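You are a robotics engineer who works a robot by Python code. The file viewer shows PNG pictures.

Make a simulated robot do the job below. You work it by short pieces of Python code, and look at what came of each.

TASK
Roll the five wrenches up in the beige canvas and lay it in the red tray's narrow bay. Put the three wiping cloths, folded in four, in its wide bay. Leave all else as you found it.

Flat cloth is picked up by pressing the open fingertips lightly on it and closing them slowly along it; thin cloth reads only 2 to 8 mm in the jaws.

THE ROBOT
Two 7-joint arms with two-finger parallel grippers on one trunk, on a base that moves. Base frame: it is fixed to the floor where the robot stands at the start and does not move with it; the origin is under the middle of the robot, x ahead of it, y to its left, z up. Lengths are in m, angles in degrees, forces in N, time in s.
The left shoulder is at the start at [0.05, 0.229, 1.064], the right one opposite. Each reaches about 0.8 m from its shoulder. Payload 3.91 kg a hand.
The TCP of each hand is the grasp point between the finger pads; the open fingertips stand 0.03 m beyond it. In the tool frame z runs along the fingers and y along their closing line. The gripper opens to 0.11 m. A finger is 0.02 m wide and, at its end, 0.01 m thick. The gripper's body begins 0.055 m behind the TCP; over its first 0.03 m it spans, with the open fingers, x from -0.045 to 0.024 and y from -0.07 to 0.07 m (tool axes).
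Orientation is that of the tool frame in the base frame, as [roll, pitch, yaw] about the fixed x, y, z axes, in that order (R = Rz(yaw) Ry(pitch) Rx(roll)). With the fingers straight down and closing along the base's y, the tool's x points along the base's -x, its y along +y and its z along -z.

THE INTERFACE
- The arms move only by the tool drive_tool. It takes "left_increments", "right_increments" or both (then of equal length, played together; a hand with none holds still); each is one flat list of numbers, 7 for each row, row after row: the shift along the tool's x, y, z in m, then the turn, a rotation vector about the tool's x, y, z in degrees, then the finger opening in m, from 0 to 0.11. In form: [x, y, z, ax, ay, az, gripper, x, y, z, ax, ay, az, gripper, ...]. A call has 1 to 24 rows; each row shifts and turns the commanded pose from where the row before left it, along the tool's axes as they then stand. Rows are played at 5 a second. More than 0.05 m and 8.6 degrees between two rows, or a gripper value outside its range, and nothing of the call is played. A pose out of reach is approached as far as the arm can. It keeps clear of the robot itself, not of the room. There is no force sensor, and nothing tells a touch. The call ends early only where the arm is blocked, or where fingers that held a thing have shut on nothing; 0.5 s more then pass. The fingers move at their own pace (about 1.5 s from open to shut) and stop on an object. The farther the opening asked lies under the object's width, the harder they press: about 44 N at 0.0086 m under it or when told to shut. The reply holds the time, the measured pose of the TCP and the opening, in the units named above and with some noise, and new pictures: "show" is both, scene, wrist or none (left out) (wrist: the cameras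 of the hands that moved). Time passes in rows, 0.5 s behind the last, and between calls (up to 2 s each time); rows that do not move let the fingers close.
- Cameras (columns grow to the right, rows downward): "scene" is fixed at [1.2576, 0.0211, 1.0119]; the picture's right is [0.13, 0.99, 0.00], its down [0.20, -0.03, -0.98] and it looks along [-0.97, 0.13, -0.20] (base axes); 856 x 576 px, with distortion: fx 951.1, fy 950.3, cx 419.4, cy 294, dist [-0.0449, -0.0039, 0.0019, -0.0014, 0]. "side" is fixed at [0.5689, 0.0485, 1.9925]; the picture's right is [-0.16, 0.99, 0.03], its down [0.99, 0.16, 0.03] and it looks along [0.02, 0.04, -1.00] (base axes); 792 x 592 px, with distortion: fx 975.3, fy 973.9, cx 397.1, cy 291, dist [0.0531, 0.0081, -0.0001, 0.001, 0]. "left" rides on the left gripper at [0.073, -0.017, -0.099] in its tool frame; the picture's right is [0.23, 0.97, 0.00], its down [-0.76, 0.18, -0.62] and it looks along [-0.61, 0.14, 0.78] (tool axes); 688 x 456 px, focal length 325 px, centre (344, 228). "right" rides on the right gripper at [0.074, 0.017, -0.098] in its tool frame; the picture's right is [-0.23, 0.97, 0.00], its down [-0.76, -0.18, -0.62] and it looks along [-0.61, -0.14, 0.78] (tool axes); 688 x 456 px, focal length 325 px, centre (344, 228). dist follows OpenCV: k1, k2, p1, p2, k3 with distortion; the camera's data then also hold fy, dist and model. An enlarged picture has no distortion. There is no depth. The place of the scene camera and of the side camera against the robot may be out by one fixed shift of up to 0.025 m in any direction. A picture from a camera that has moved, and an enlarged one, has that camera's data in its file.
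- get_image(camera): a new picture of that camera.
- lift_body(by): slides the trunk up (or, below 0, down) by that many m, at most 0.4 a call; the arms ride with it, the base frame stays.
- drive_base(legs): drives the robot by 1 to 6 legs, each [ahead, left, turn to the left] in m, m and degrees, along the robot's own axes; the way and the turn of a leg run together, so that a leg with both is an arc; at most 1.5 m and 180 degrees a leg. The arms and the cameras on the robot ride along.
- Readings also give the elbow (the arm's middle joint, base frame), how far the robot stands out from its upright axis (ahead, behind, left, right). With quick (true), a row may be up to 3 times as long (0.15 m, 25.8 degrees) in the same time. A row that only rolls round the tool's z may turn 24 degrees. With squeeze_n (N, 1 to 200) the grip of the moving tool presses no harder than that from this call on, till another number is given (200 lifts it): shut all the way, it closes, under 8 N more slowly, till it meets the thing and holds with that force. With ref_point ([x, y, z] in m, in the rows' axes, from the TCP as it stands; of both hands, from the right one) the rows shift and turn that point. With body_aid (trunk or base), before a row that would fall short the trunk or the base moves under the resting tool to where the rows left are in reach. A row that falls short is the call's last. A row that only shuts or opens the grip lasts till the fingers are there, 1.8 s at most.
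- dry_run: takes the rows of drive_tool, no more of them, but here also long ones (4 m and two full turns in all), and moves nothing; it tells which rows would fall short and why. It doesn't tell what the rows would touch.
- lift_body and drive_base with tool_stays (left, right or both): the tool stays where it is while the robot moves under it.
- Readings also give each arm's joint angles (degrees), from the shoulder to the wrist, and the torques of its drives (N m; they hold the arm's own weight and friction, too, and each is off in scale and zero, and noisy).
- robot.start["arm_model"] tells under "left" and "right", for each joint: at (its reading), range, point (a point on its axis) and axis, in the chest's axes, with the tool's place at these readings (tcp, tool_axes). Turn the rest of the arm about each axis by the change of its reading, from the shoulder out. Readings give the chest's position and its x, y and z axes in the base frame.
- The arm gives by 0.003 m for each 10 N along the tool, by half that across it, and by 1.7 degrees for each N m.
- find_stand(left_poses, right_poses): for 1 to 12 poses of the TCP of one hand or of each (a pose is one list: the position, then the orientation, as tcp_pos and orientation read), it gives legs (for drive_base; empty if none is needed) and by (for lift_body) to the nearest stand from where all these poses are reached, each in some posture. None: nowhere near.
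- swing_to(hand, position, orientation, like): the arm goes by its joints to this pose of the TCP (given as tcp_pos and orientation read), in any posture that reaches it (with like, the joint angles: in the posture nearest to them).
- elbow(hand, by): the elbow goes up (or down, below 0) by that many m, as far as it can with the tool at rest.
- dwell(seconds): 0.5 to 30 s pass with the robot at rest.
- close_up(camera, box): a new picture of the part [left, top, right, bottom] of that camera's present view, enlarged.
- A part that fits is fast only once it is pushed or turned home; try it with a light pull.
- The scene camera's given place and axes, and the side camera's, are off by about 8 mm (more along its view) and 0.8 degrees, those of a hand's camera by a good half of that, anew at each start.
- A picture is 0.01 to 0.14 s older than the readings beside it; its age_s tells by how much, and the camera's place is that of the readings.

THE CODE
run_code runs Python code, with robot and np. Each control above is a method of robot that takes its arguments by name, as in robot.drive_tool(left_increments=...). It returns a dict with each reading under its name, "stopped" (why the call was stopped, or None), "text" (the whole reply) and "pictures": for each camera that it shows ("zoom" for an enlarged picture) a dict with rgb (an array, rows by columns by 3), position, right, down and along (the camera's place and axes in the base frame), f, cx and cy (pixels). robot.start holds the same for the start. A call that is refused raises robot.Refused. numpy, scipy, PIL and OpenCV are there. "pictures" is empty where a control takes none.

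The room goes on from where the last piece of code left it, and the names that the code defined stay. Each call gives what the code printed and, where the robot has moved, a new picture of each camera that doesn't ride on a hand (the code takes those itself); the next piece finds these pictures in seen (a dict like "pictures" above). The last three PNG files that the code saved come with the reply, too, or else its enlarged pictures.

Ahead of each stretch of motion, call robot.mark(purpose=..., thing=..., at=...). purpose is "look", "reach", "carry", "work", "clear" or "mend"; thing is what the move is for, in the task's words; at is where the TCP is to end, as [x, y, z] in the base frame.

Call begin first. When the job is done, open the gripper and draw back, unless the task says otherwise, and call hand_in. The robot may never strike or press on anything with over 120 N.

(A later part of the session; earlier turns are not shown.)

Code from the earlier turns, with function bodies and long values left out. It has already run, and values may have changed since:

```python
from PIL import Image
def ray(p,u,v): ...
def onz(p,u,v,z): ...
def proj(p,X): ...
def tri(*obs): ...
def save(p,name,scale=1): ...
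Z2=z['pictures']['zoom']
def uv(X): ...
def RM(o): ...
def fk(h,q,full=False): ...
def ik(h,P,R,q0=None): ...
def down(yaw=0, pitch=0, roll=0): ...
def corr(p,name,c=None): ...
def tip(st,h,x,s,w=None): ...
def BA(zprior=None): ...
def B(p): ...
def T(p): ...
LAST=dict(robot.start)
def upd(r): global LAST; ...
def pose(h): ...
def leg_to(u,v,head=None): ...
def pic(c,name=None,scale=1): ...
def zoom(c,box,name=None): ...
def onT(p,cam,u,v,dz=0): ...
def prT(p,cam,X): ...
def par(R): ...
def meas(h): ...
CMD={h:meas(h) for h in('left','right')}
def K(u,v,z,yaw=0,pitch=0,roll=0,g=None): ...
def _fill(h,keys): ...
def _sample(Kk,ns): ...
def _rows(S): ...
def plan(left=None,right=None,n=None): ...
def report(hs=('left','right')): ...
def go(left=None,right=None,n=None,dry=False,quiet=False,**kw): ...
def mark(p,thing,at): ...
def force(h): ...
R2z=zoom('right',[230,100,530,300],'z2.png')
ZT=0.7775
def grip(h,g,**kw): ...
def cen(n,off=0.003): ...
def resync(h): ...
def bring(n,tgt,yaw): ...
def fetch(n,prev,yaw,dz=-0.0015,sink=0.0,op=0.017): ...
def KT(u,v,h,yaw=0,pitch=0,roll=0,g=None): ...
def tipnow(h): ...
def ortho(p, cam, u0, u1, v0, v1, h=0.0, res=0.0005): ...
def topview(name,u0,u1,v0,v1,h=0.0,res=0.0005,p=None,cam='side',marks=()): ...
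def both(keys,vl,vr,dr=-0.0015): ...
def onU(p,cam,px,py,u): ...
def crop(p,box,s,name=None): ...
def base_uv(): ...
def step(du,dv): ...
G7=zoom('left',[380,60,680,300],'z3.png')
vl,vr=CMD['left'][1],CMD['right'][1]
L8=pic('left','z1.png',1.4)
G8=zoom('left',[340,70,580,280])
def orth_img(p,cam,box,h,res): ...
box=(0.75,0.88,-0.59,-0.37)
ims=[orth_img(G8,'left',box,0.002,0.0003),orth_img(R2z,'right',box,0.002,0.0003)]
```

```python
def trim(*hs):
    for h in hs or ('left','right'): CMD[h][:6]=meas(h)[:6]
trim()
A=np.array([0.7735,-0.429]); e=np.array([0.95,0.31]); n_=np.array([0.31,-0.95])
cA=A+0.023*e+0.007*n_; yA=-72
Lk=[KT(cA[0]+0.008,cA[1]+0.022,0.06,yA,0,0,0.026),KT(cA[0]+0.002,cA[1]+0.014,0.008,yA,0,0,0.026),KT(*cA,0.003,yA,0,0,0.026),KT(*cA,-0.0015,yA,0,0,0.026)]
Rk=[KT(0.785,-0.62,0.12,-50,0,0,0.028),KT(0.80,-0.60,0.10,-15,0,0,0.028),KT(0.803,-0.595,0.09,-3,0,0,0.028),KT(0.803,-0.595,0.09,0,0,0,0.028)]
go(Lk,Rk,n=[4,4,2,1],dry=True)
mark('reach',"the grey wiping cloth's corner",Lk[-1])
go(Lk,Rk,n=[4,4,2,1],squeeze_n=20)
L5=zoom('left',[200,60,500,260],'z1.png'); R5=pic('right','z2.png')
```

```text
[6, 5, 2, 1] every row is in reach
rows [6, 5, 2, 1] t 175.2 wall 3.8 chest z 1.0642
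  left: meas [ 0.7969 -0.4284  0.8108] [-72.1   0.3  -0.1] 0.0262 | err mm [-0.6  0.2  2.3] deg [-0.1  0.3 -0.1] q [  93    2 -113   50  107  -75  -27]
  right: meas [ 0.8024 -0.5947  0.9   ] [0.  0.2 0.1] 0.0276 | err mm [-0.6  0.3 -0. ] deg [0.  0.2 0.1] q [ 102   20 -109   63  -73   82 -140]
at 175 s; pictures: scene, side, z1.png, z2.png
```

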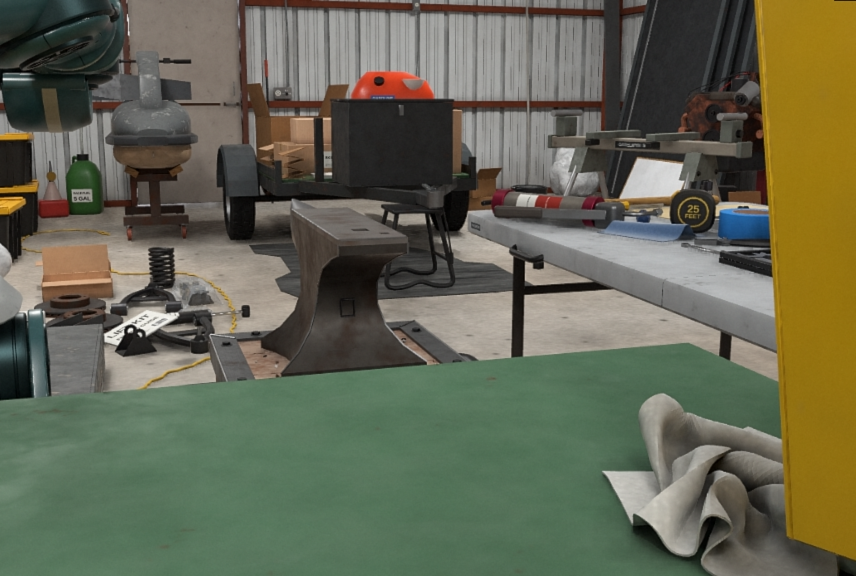

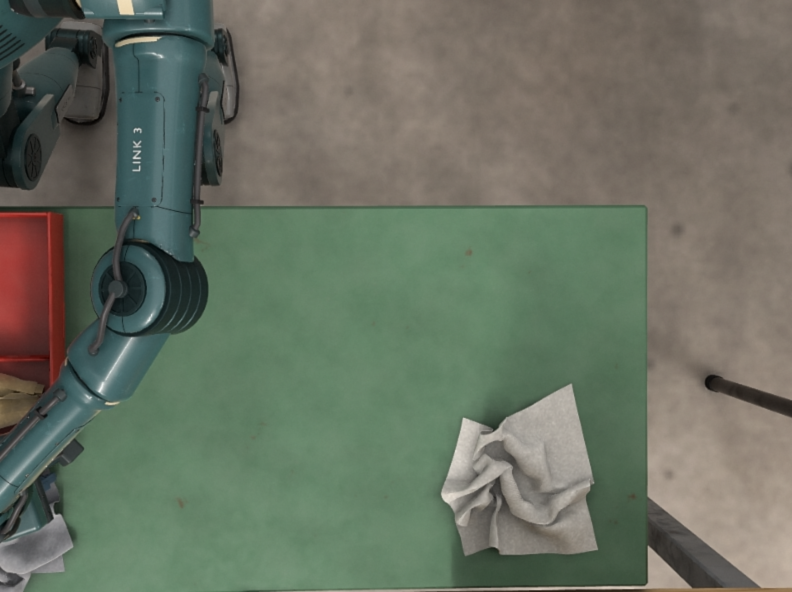

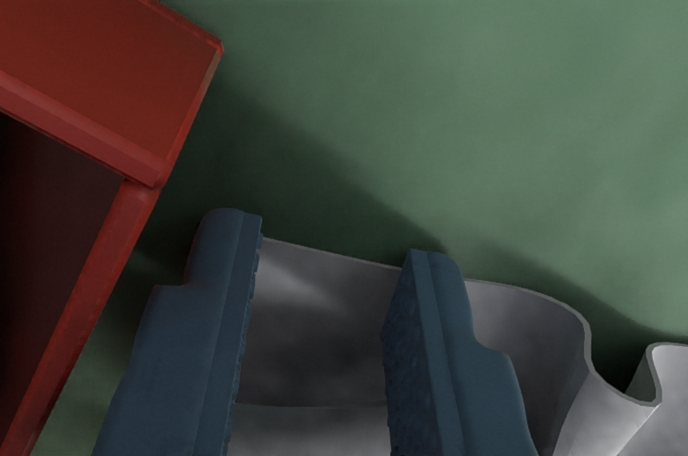

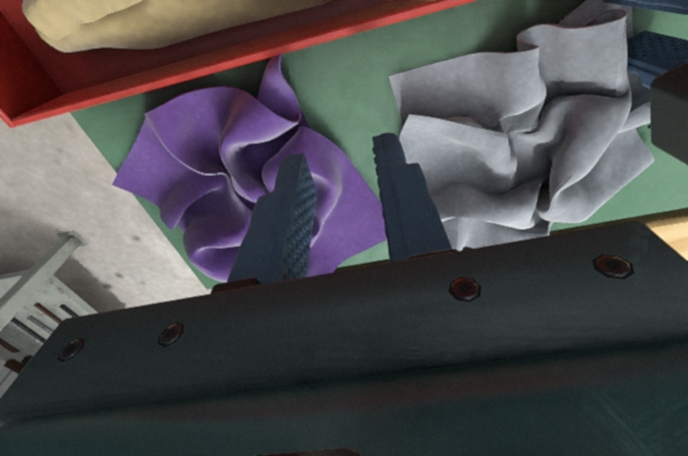

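```python
P5=zoom('right',[90,30,410,300])
mark('work',"the grey wiping cloth's corner",KT(cA[0]+0.01,cA[1]+0.045,0.025))
c2=cA+0.009*e
go(left=[KT(*c2,-0.0015,yA,0,0,0.0)],n=[6])
L5=zoom('left',[200,60,500,260],'z1.png')
assert LAST['left_gripper_width']>0.0008
go(left=[KT(c2[0],c2[1]+0.005,0.012,yA-3),KT(0.805,-0.38,0.03,-90)],n=[2,4])
L6=pic('left','z2.png'); topview('z3.png',0.76,0.92,-0.62,-0.40,h=0.002,res=0.0003,p=pic('right'),cam='right');
```

```text
rows [6] t 177.6 wall 5.3 chest z 1.0641
  left: meas [ 0.8048 -0.4263  0.8109] [-71.9   0.2  -0.3] 0.0 | err mm [-1.2 -0.6  2.4] deg [ 0.1  0.2 -0.3] q [  92    0 -112   46  107  -76  -29]
Traceback (most recent call last):
  File "code59", line 7, in <module>
    assert LAST['left_gripper_width']>0.0008
           ^^^^^^^^^^^^^^^^^^^^^^^^^^^^^^^^^
AssertionError
at 178 s; pictures: scene, side, z1.png
```

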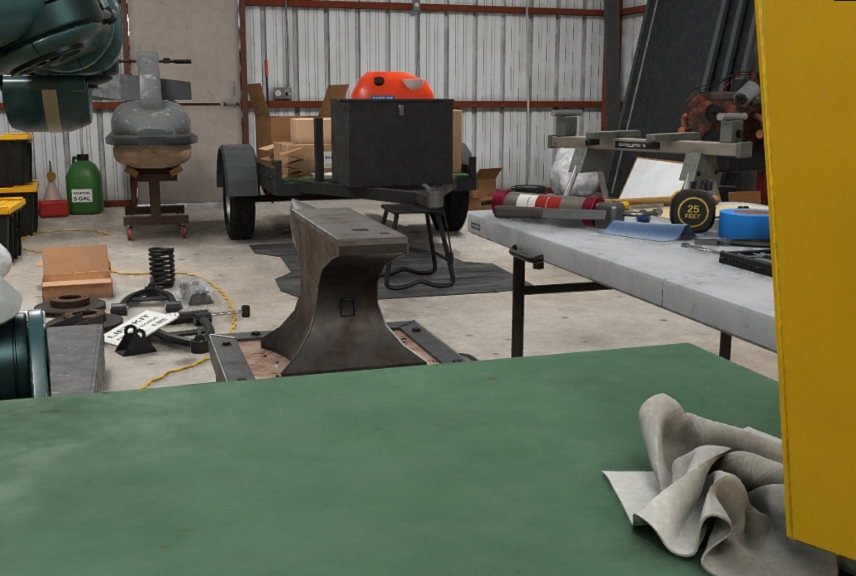

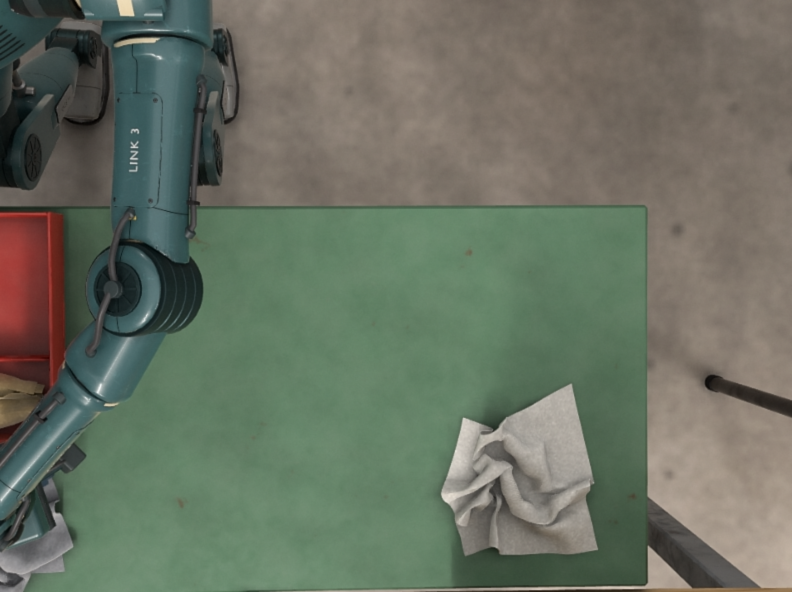

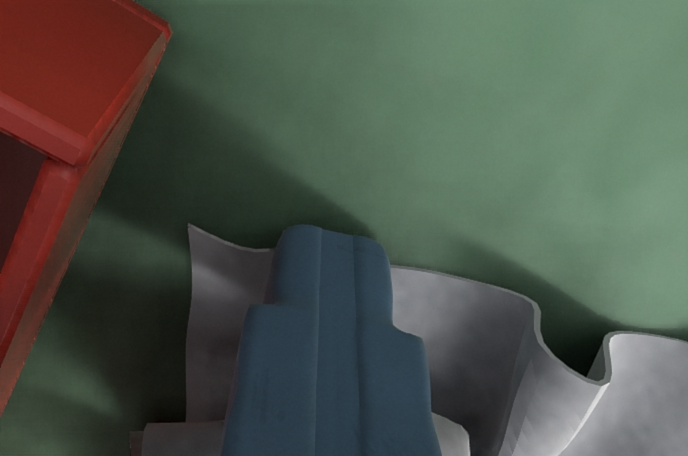

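```python
cA=A+0.033*e+0.011*n_
mark('mend',"the grey wiping cloth's corner",KT(*cA,-0.001))
go(left=[KT(*c2,0.006,yA,0,0,0.0),KT(*cA,0.006,yA,0,0,0.041),KT(*cA,-0.001,yA,0,0,0.041)],n=[1,4,2])
L5=zoom('left',[200,60,500,260],'z1.png')
go(left=[KT(*(cA+0.008*e),-0.001,yA,0,0,0.0)],n=[10])
L5=zoom('left',[200,60,500,260],'z2.png'); R5=zoom('right',[380,0,688,204],'z3.png')
```

```text
rows [1, 4, 2] t 179.5 wall 4.2 chest z 1.0647
  left: meas [ 0.8081 -0.4291  0.811 ] [-71.9  -0.1   0.2] 0.0409 | err mm [-0.1  0.1  2. ] deg [ 0.1 -0.1  0.2] q [  92   -2 -114   43  109  -76  -30]
rows [10] t 188.8 wall 18.0 chest z 1.0645
  left: meas [ 0.8151 -0.4269  0.8108] [-72.3  -0.1   0.1] 0.0024 | err mm [-0.8 -0.2  1.8] deg [-0.3 -0.1  0.1] q [  91   -2 -113   40  109  -77  -33]
at 189 s; pictures: scene, side, z1.png, z2.png, z3.png
```

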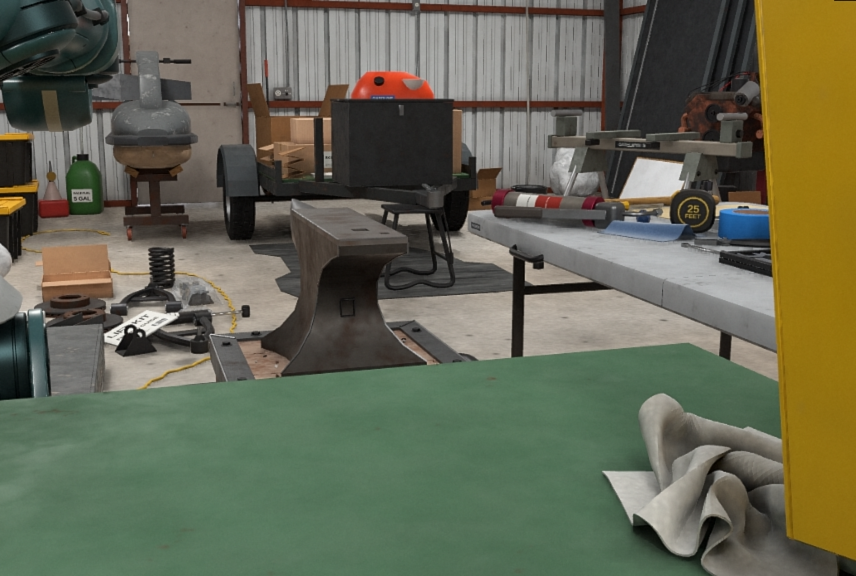

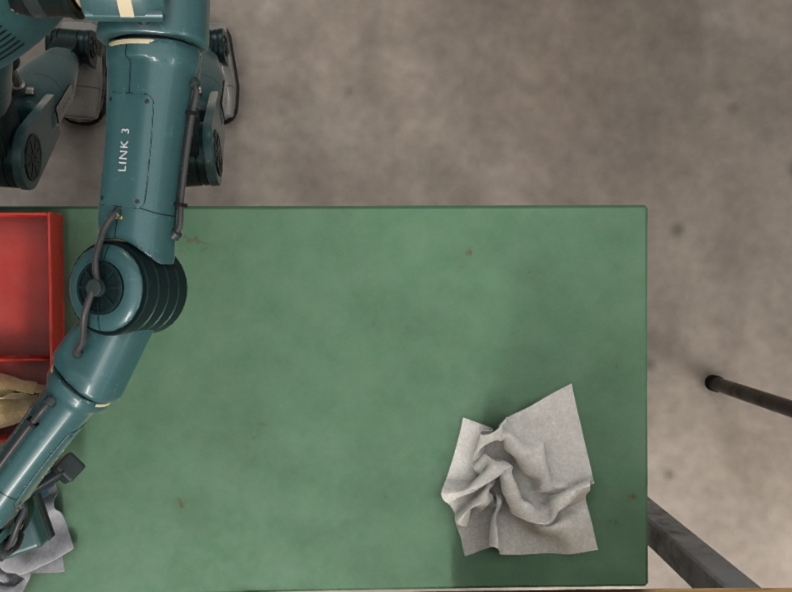

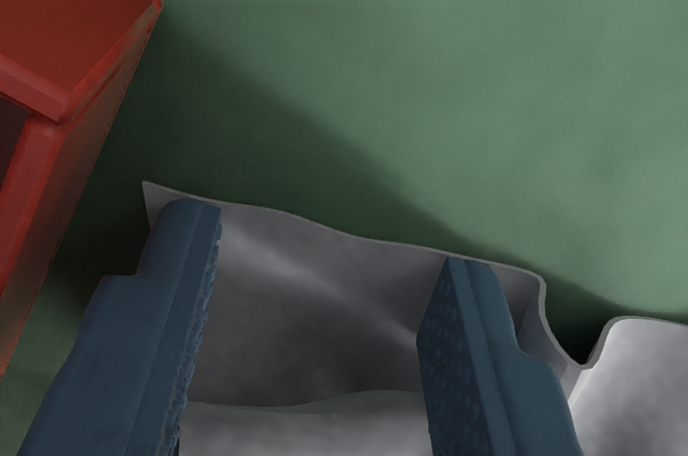

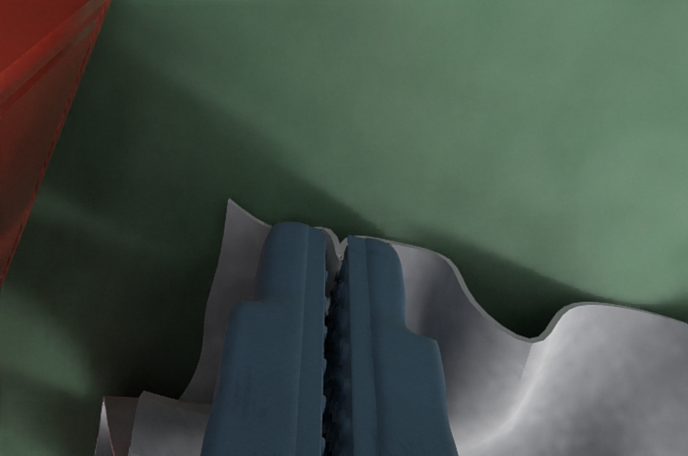

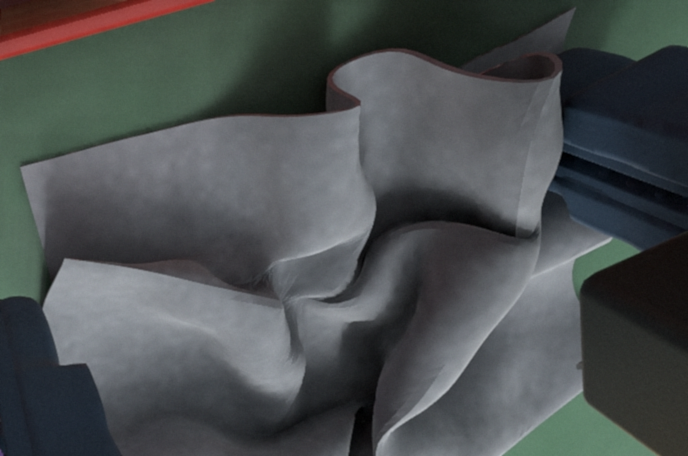

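```python
s=CMD['left']
mark('work',"the grey wiping cloth's corner",KT(0.815,-0.378,0.03))
go(left=[KT(s[0],s[1]+0.005,0.012,yA-3),KT(0.812,-0.378,0.03,-90)],n=[2,4])
L6=pic('left','z2.png'); R6=pic('right','z1.png'); topview('z3.png',0.76,0.92,-0.62,-0.36,h=0.002,res=0.0003,p=R6,cam='right');
```

```text
rows [2, 4] t 190.6 wall 8.3 chest z 1.0645
  left: meas [ 0.8109 -0.3777  0.8397] [-90.3   0.1   0.2] 0.0024 | err mm [-1.1  0.3 -0.3] deg [-0.3  0.1  0.2] q [  96    8 -113   52  108  -77  -49]
at 191 s; pictures: scene, side, z2.png, z1.png, z3.png
```

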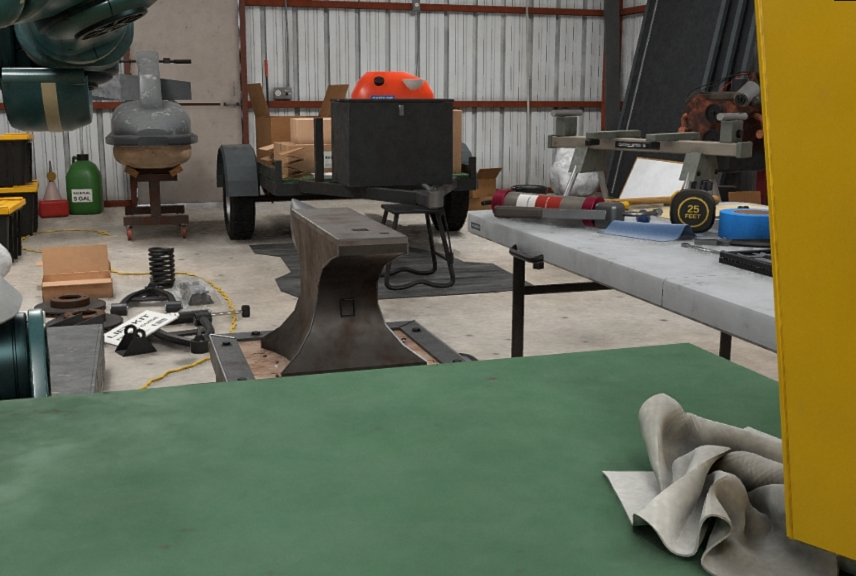

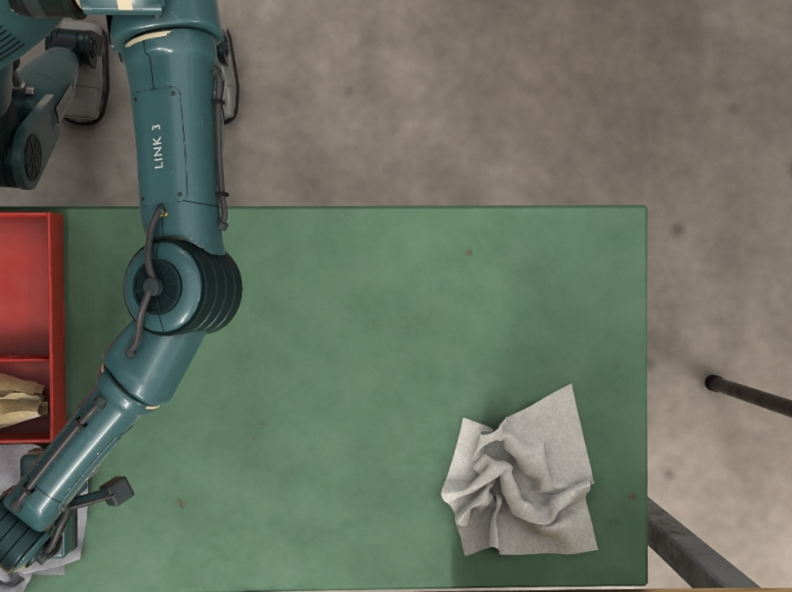

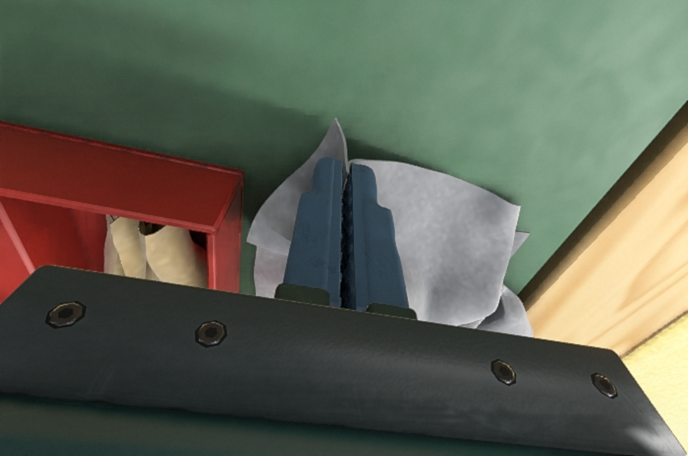

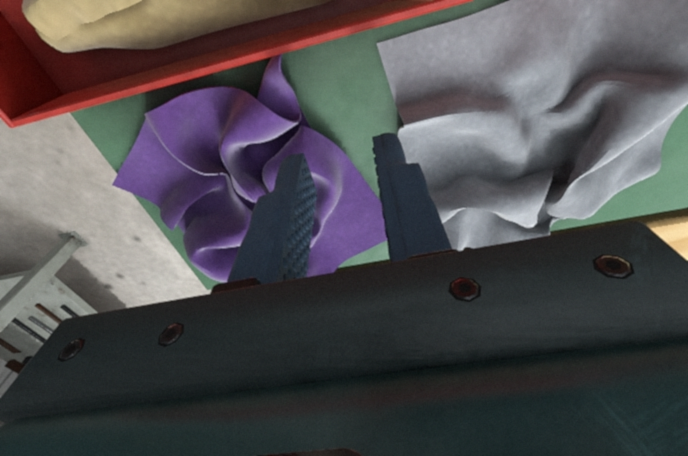

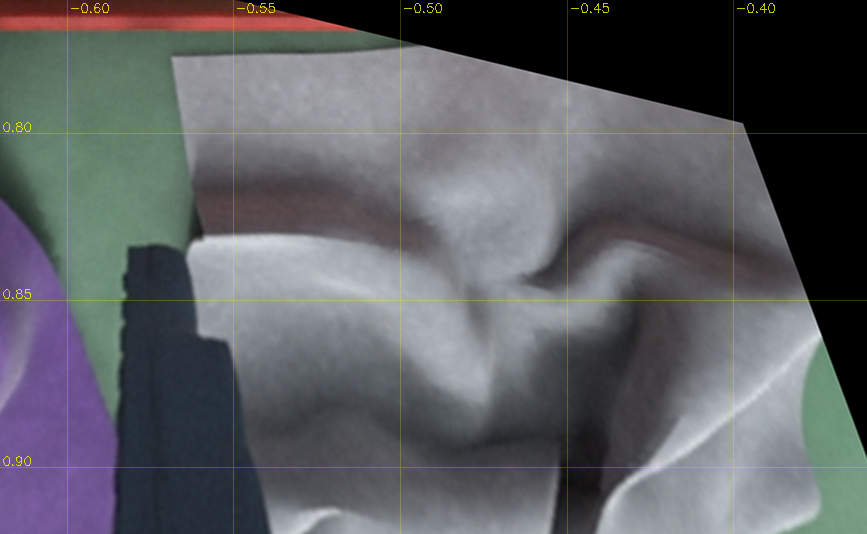

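```python
cB=(0.7895,-0.5425)
mark('reach',"the grey wiping cloth's corner",KT(*cB,-0.003))
go(right=[KT(0.790,-0.545,0.04,0,0,0,0.04),KT(*cB,-0.0035,0,0,0,0.04)],n=[4,4])
R5=zoom('right',[200,60,500,260],'z1.png')
mark('work',"the grey wiping cloth's corner",KT(*cB,-0.003))
go(right=[KT(cB[0],cB[1]+0.009,-0.0035,0,0,0,0.0)],n=[8])
R5=zoom('right',[200,60,500,260],'z2.png')
```

```text
rows [4, 4] t 192.8 wall 6.1 chest z 1.0646
  right: meas [ 0.7899 -0.5426  0.8079] [0.  0.2 0. ] 0.0395 | err mm [ 0.4 -0.1  1.4] deg [0.  0.2 0. ] q [  93   14 -111   62  -78   74 -134]
rows [8] t 195.3 wall 10.1 chest z 1.0645
  right: meas [ 0.7893 -0.5339  0.8077] [-0.2  0.   0.2] 0.0024 | err mm [-0.2 -0.4  1.2] deg [-0.2  0.   0.2] q [  93   13 -110   61  -77   74 -134]
at 195 s; pictures: scene, side, z1.png, z2.png
```

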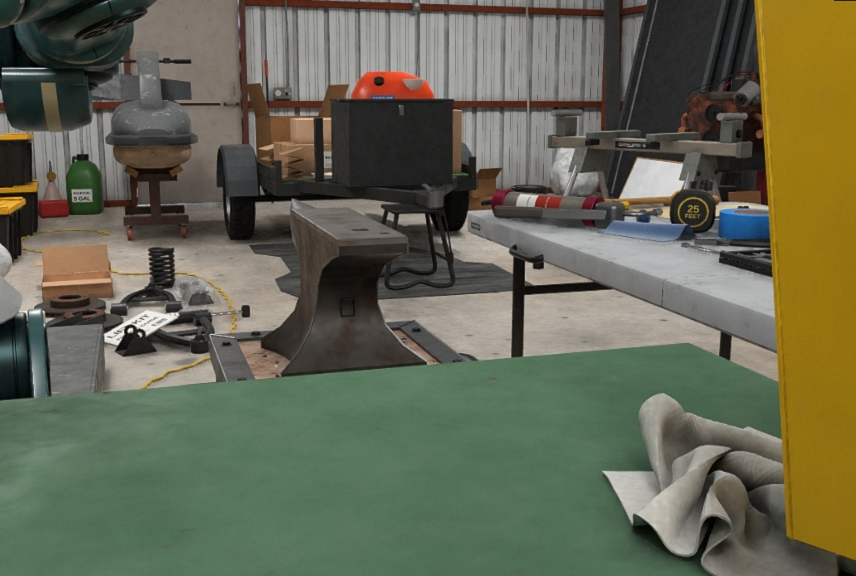

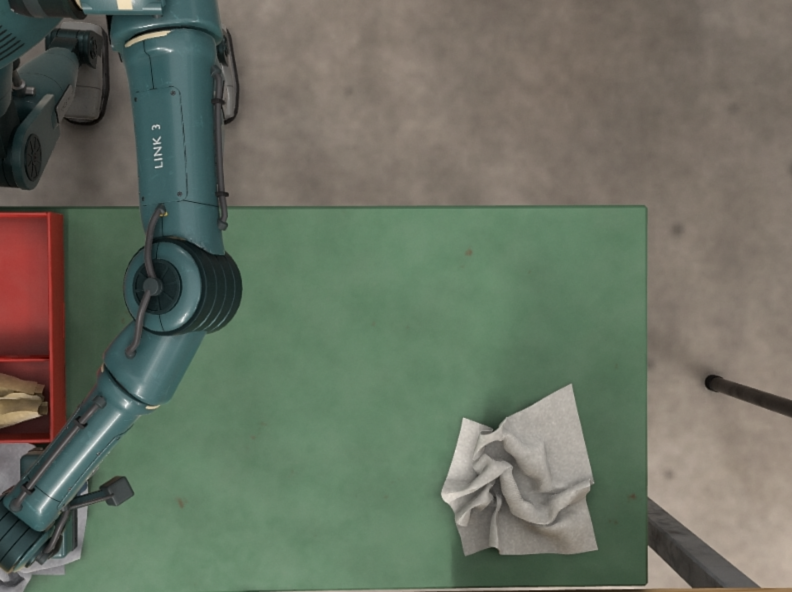

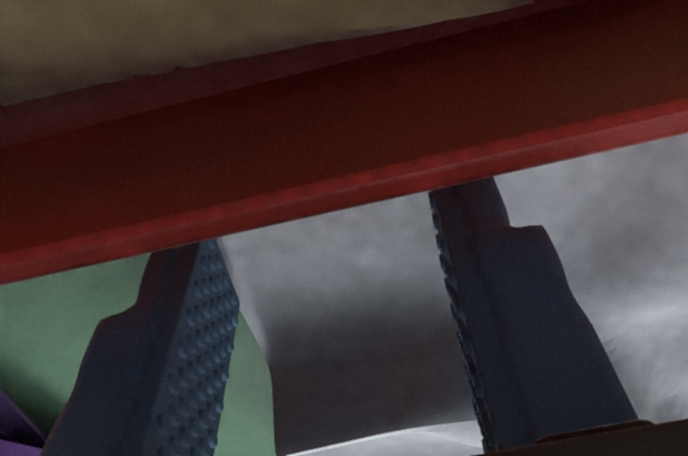

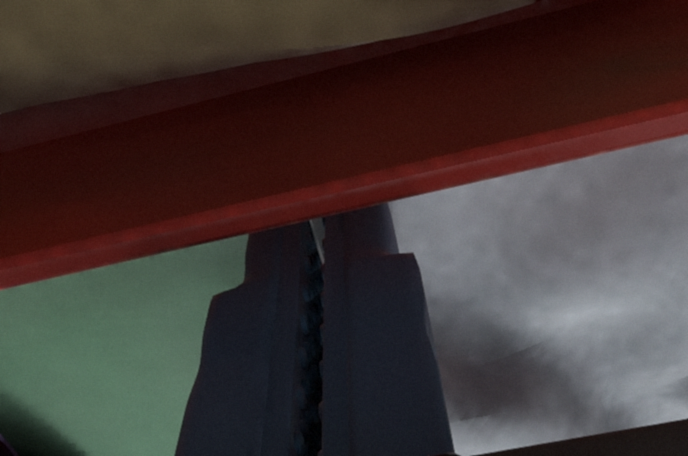

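```python
Lk=[KT(0.815,-0.372,0.06,-90,2,0,0),KT(0.812,-0.355,0.245,-90,20,0,0)]
Rk=[KT(0.797,-0.533,0.04,0,2,0,0),KT(0.812,-0.525,0.26,0,20,0,0)]
go(Lk,Rk,n=[3,8],dry=True)
mark('carry',"the grey wiping cloth",KT(0.812,-0.325,0.26))
go(Lk,Rk,n=[3,8])
step(0,0.21)
L5=pic('left','z1.png'); R5=pic('right','z2.png')
```

```text
[3, 8] every row is in reach
rows [3, 8] t 198.0 wall 14.8 chest z 1.0646
  left: meas [ 0.8017 -0.3555  1.0531] [-90.   19.9   0. ] 0.0024 | err mm [-0.  -0.5 -0.1] deg [ 0.  -0.1  0. ] q [ 120   19 -107   73  103  -80  -39]
  right: meas [ 0.8019 -0.5254  1.0686] [ 0.  20.1  0.1] 0.0024 | err mm [ 0.1 -0.4  0.4] deg [0.  0.1 0.1] q [ 119   16 -103   69  -78   83 -128]
base (array([ 0.2179, -0.2478]), np.float64(9.392619347627154)) None [0.62, 0.3, 0.39, 0.36]
  left: meas [ 0.8015 -0.1506  1.0529] [-90.1  19.9  -0. ] 0.0024 | err mm [-0.  -0.5 -0.1] deg [ 0.  -0.1  0. ] q [ 120   19 -107   73  103  -80  -39]
  right: meas [ 0.801  -0.3203  1.068 ] [-0.1 20.1  0.1] 0.0024 | err mm [ 0.1 -0.4  0.4] deg [0.  0.1 0.1] q [ 119   16 -103   69  -78   83 -128]
at 201 s; pictures: scene, side, z1.png, z2.png
```

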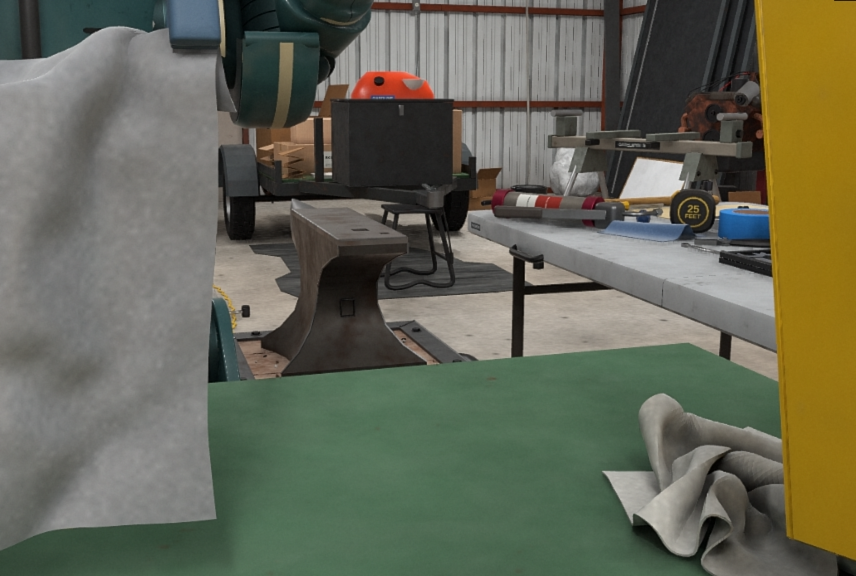

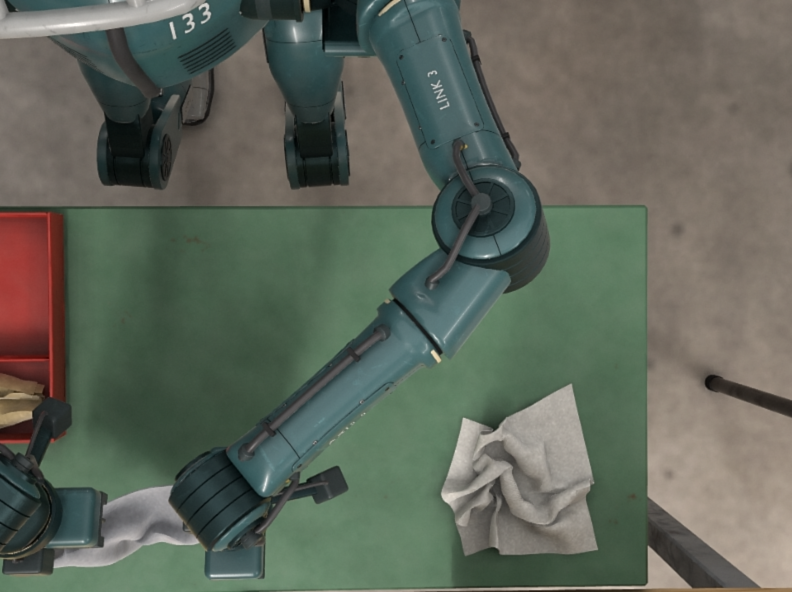

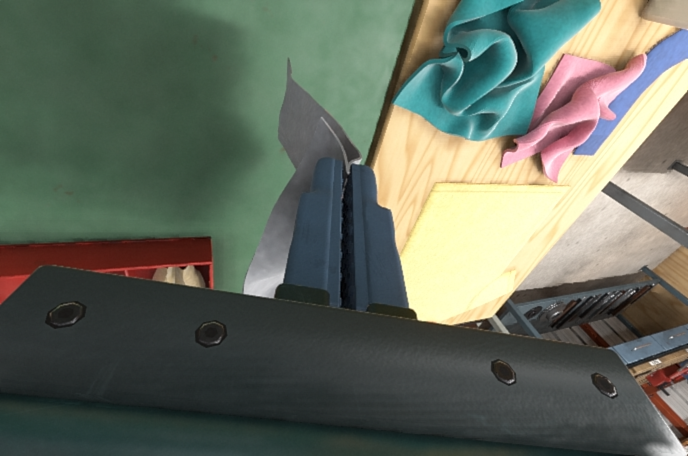

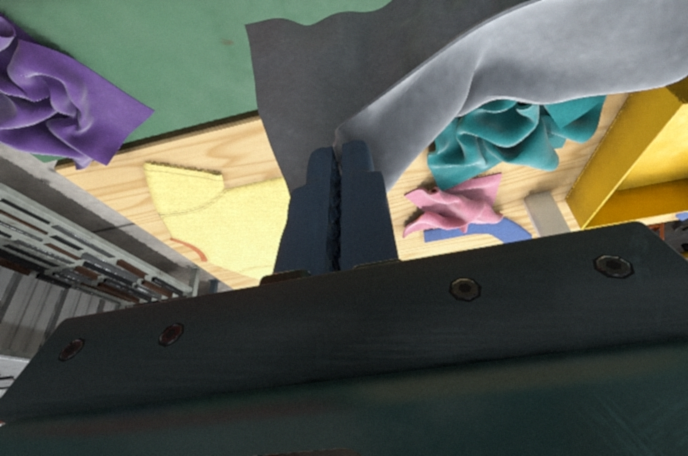

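```python
p=seen['scene']
X,res=tri((corr(p,'scene'),216,518),(corr(L5,'left'),289,58)); X=T(X); print('BL',X-[0,0,ZT],res, tipnow('left'))
X2,res=tri((corr(p,'scene'),237,113),(corr(L5,'left'),322,118)); print('tab',T(X2)-[0,0,ZT],res)
o,d=ray(corr(R5,'right'),246,24); o,d=T(o),T(d)
for h in(0.01,0.02,0.03,0.04): print(o+d*(ZT+h-o[2])/d[2])
print(tipnow('right'))
print(onU(p,'scene',0,550,0.79),onU(p,'scene',60,530,0.79))
save(p,'z1.png')
```

```text
BL [ 0.8331 -0.1503  0.0406] [0.0007, 0.0007] [ 0.8117 -0.1506  0.2447]
tab [ 0.8068 -0.132   0.2192] [0.001, 0.001]
[ 0.858  -0.4099  0.7875]
[ 0.8536 -0.4068  0.7975]
[ 0.8492 -0.4038  0.8075]
[ 0.8448 -0.4008  0.8175]
[ 0.8114 -0.3203  0.2598]
[ 0.79   -0.2469  0.0174] [ 0.79   -0.2195  0.024 ]
at 201 s; pictures: z1.png
```

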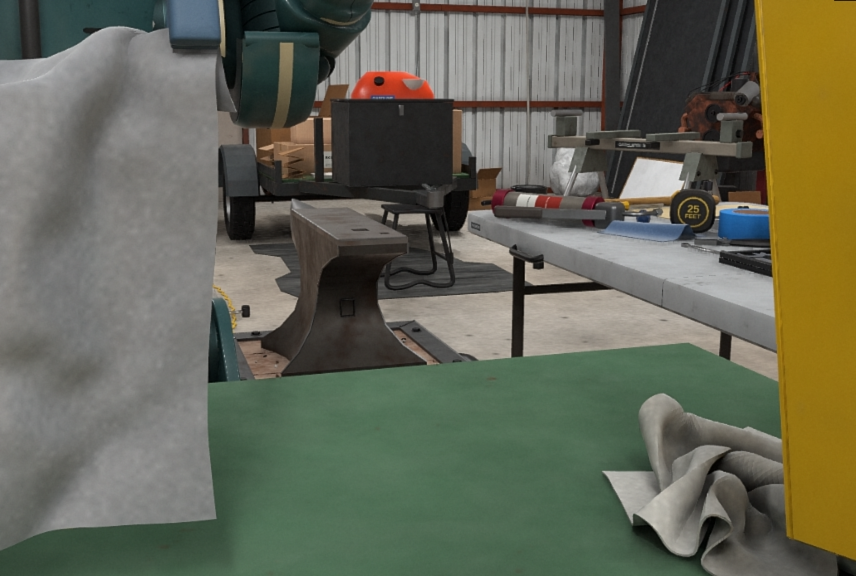

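```python
trim()
VL,VR=-0.092,-0.293
Lk=[KT(0.525,VL,0.228,-90,5,0,0)]
Rk=[KT(0.520,VR,0.256,0,5,0,0)]
go(Lk,Rk,n=[11],dry=True)
mark('work',"the grey wiping cloth",Lk[-1])
go(Lk,Rk,n=[11])
L5=pic('left','z1.png'); R5=pic('right','z2.png')
```

```text
[11] every row is in reach
rows [11] t 204.3 wall 8.9 chest z 1.0645
  left: meas [ 0.522  -0.0919  1.0381] [-89.8   5.1   0.1] 0.0024 | err mm [-0.4  0.1  0.2] deg [0.2 0.1 0.1] q [ 135   48 -101  129  122  -89  -12]
  right: meas [ 0.5171 -0.2929  1.0663] [0.  5.2 0. ] 0.0024 | err mm [-0.3  0.1  0.4] deg [0.  0.2 0. ] q [131  26 -92 117 -55  88 -90]
at 205 s; pictures: scene, side, z1.png, z2.png
```

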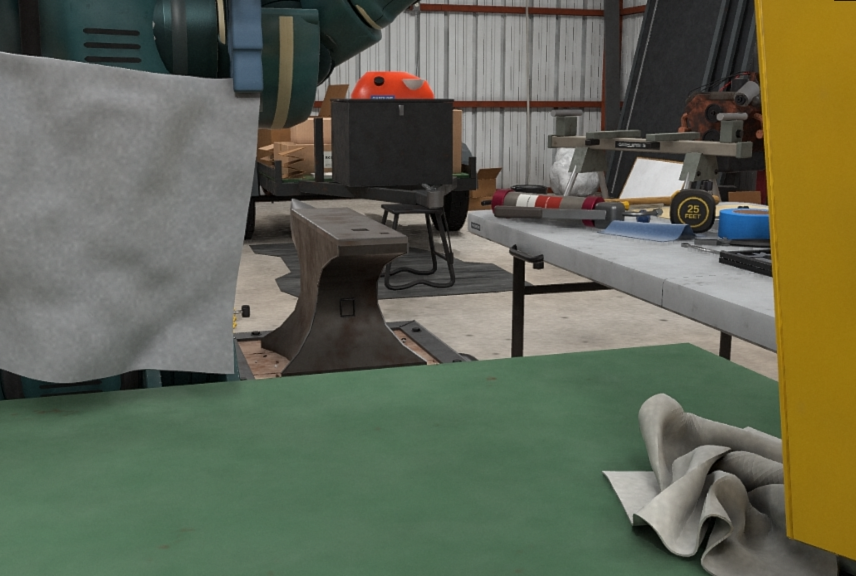

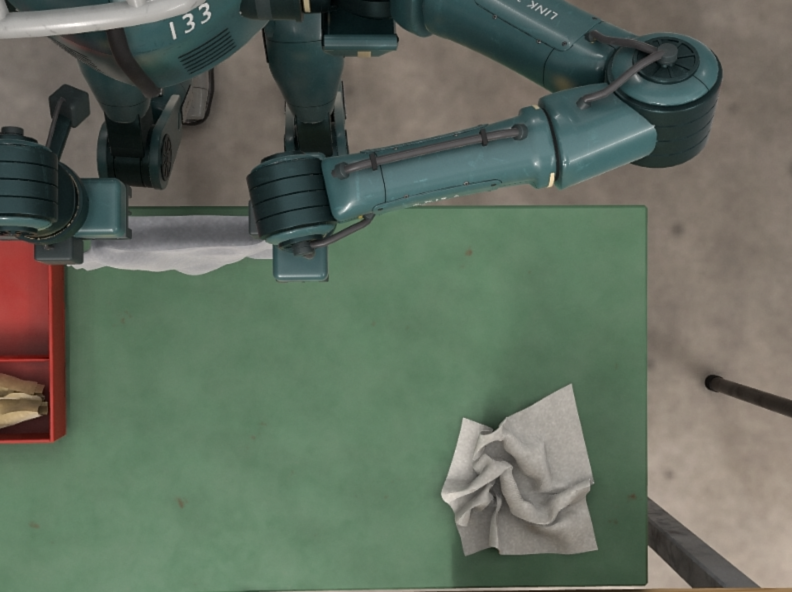

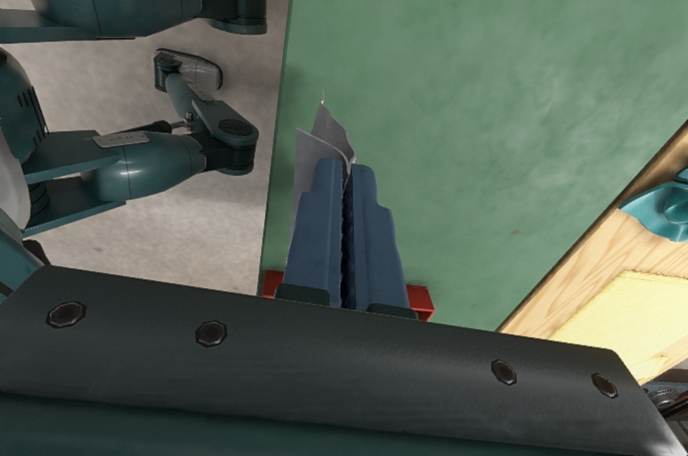

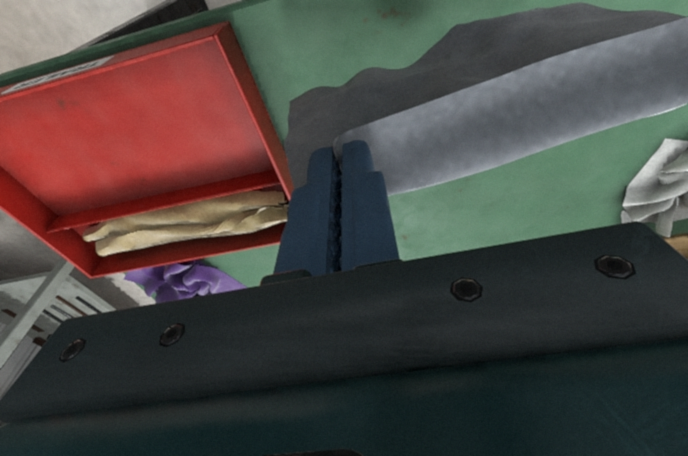

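```python
p=seen['scene']
X,res=tri((corr(p,'scene'),234,374),(corr(L5,'left'),322,92)); print('BL',T(X)-[0,0,ZT],res, tipnow('left'))
print(onU(p,'scene',55,383,0.52),onU(p,'scene',0,368,0.55))
VL,VR=-0.082,-0.283
Lk=[KT(0.585,VL,0.195,-90,5,0,0),KT(0.66,VL,0.135,-90,5,0,0),KT(0.735,VL,0.072,-90,5,0,0)]
Rk=[KT(0.580,VR,0.223,0,5,0,0),KT(0.655,VR,0.163,0,5,0,0),KT(0.730,VR,0.100,0,5,0,0)]
mark('work',"the grey wiping cloth",Lk[-1])
go(Lk,Rk,n=[4,4,5])
L5=pic('left','z1.png'); R5=pic('right','z2.png'); topview('z3.png',0.48,0.80,-0.42,0.0,h=0.002,res=0.0005);
```

```text
BL [ 0.5282 -0.1124  0.019 ] [0.0039, 0.0039] [ 0.5247 -0.0919  0.2282]
[ 0.52   -0.2386  0.0194] [ 0.55   -0.2714  0.0418]
rows [4, 4, 5] t 207.9 wall 8.4 chest z 1.0651
  left: meas [ 0.732  -0.0817  0.8822] [-90.    5.1   0.1] 0.0024 | err mm [-0.4  0.3  0.3] deg [0.  0.1 0.1] q [ 108   34 -114   92  100  -73  -36]
  right: meas [ 0.7273 -0.2829  0.9094] [ 0.1  5.2 -0.2] 0.0024 | err mm [-0.   0.1 -0.5] deg [ 0.1  0.2 -0.2] q [ 107   15 -108   83  -76   77 -116]
at 208 s; pictures: scene, side, z1.png, z2.png, z3.png
```

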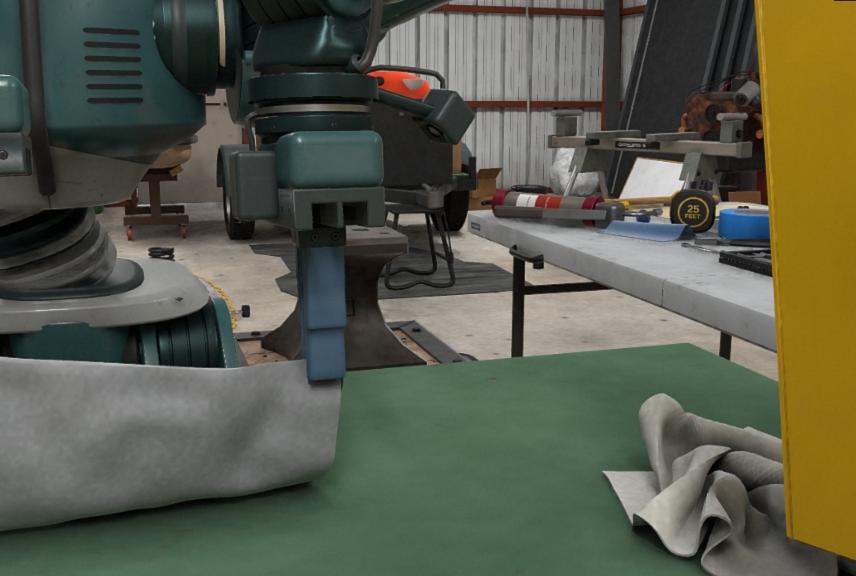

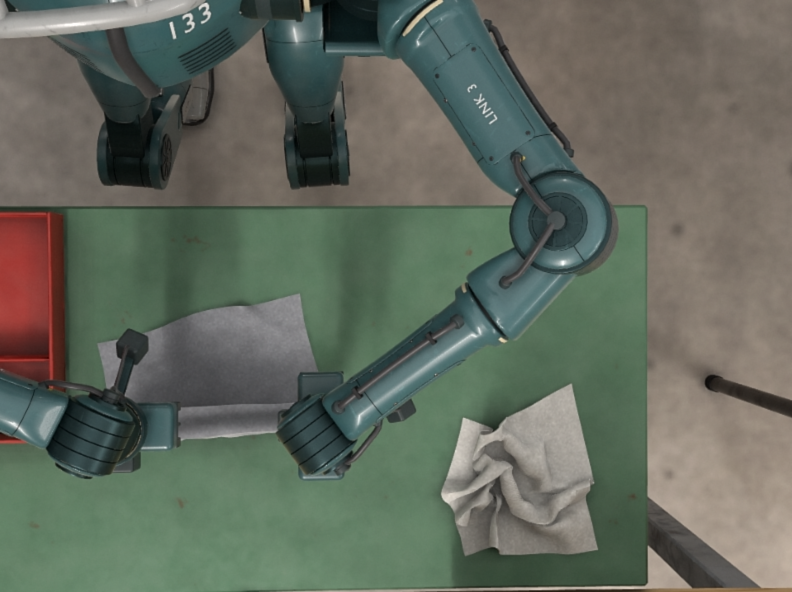

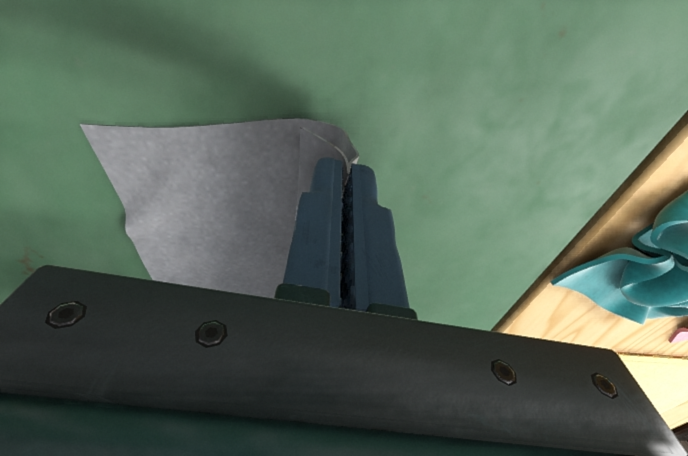

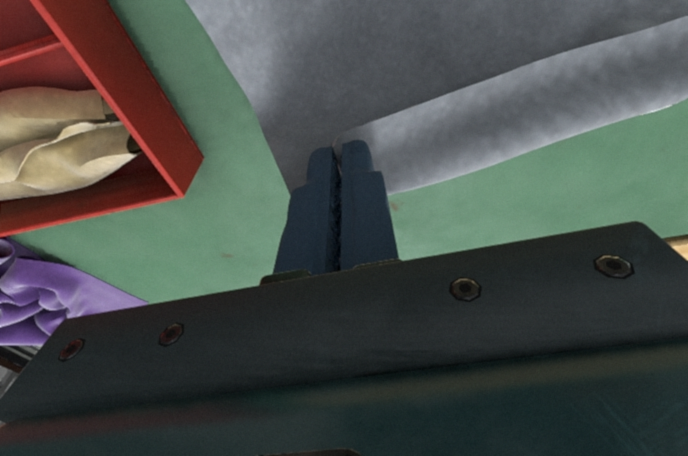

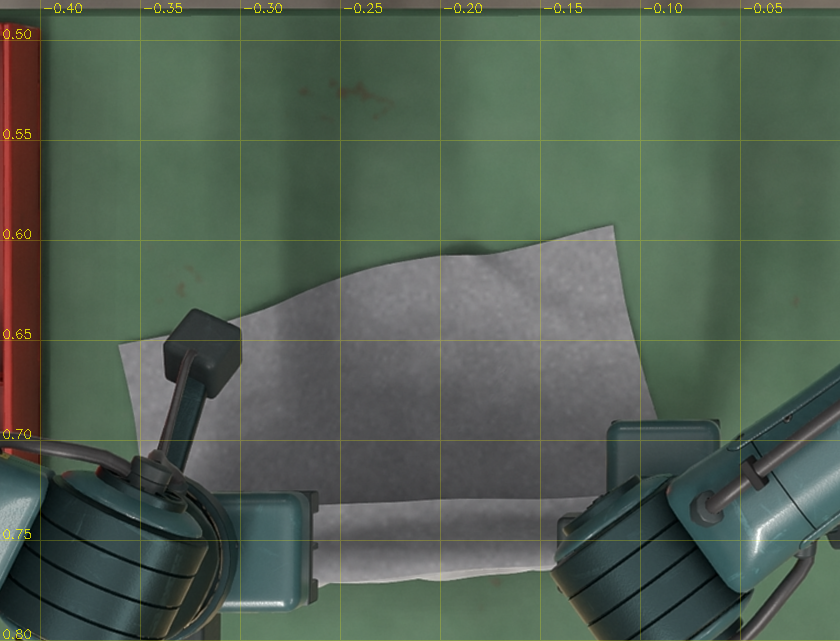

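```python
BL=np.array([0.592,-0.113]); BR=np.array([0.652,-0.361]); t=(BL-BR)/np.linalg.norm(BL-BR); m=np.array([t[1],-t[0]]); ang=np.degrees(np.arctan2(m[1],m[0]))
tl=BL+0.05*m-0.011*t; tr=BR+0.0125*m+0.044*t; print(tl,tr,ang,np.linalg.norm(tl-tr))
Lk=[KT(0.69,-0.098,0.052,-82,-10,0,0),KT(tl[0]+0.005,tl[1],0.028,-90+ang,-18,0,0),KT(*tl,0.007,-90+ang,-8,0,0)]
Rk=[KT(0.70,-0.299,0.066,8,0,0,0),KT(tr[0]+0.012,tr[1]+0.002,0.028,ang,0,0,0),KT(*tr,0.005,ang,0,0,0)]
mark('work',"the grey wiping cloth",Lk[-1])
go(Lk,Rk,n=[3,3,3])
L5=pic('left','z1.png'); R5=pic('right','z2.png'); topview('z3.png',0.52,0.82,-0.42,-0.02,h=0.004,res=0.0005);
```

```text
[ 0.6432 -0.1119] [ 0.6538 -0.3153] 13.600542516658754 0.2036374620655099
rows [3, 3, 3] t 210.3 wall 8.2 chest z 1.0649
  left: meas [ 0.6471 -0.1124  0.817 ] [-76.3  -8.    0. ] 0.0024 | err mm [-0.2 -0.4  0.3] deg [ 0.1 -0.   0. ] q [ 103   32 -118  100  106  -71  -15]
  right: meas [ 0.6538 -0.3152  0.8152] [13.3  0.1  0. ] 0.0024 | err mm [0.  0.1 0.2] deg [-0.3  0.1  0. ] q [ 101   23 -114  100  -83   69 -119]
at 211 s; pictures: scene, side, z1.png, z2.png, z3.png
```

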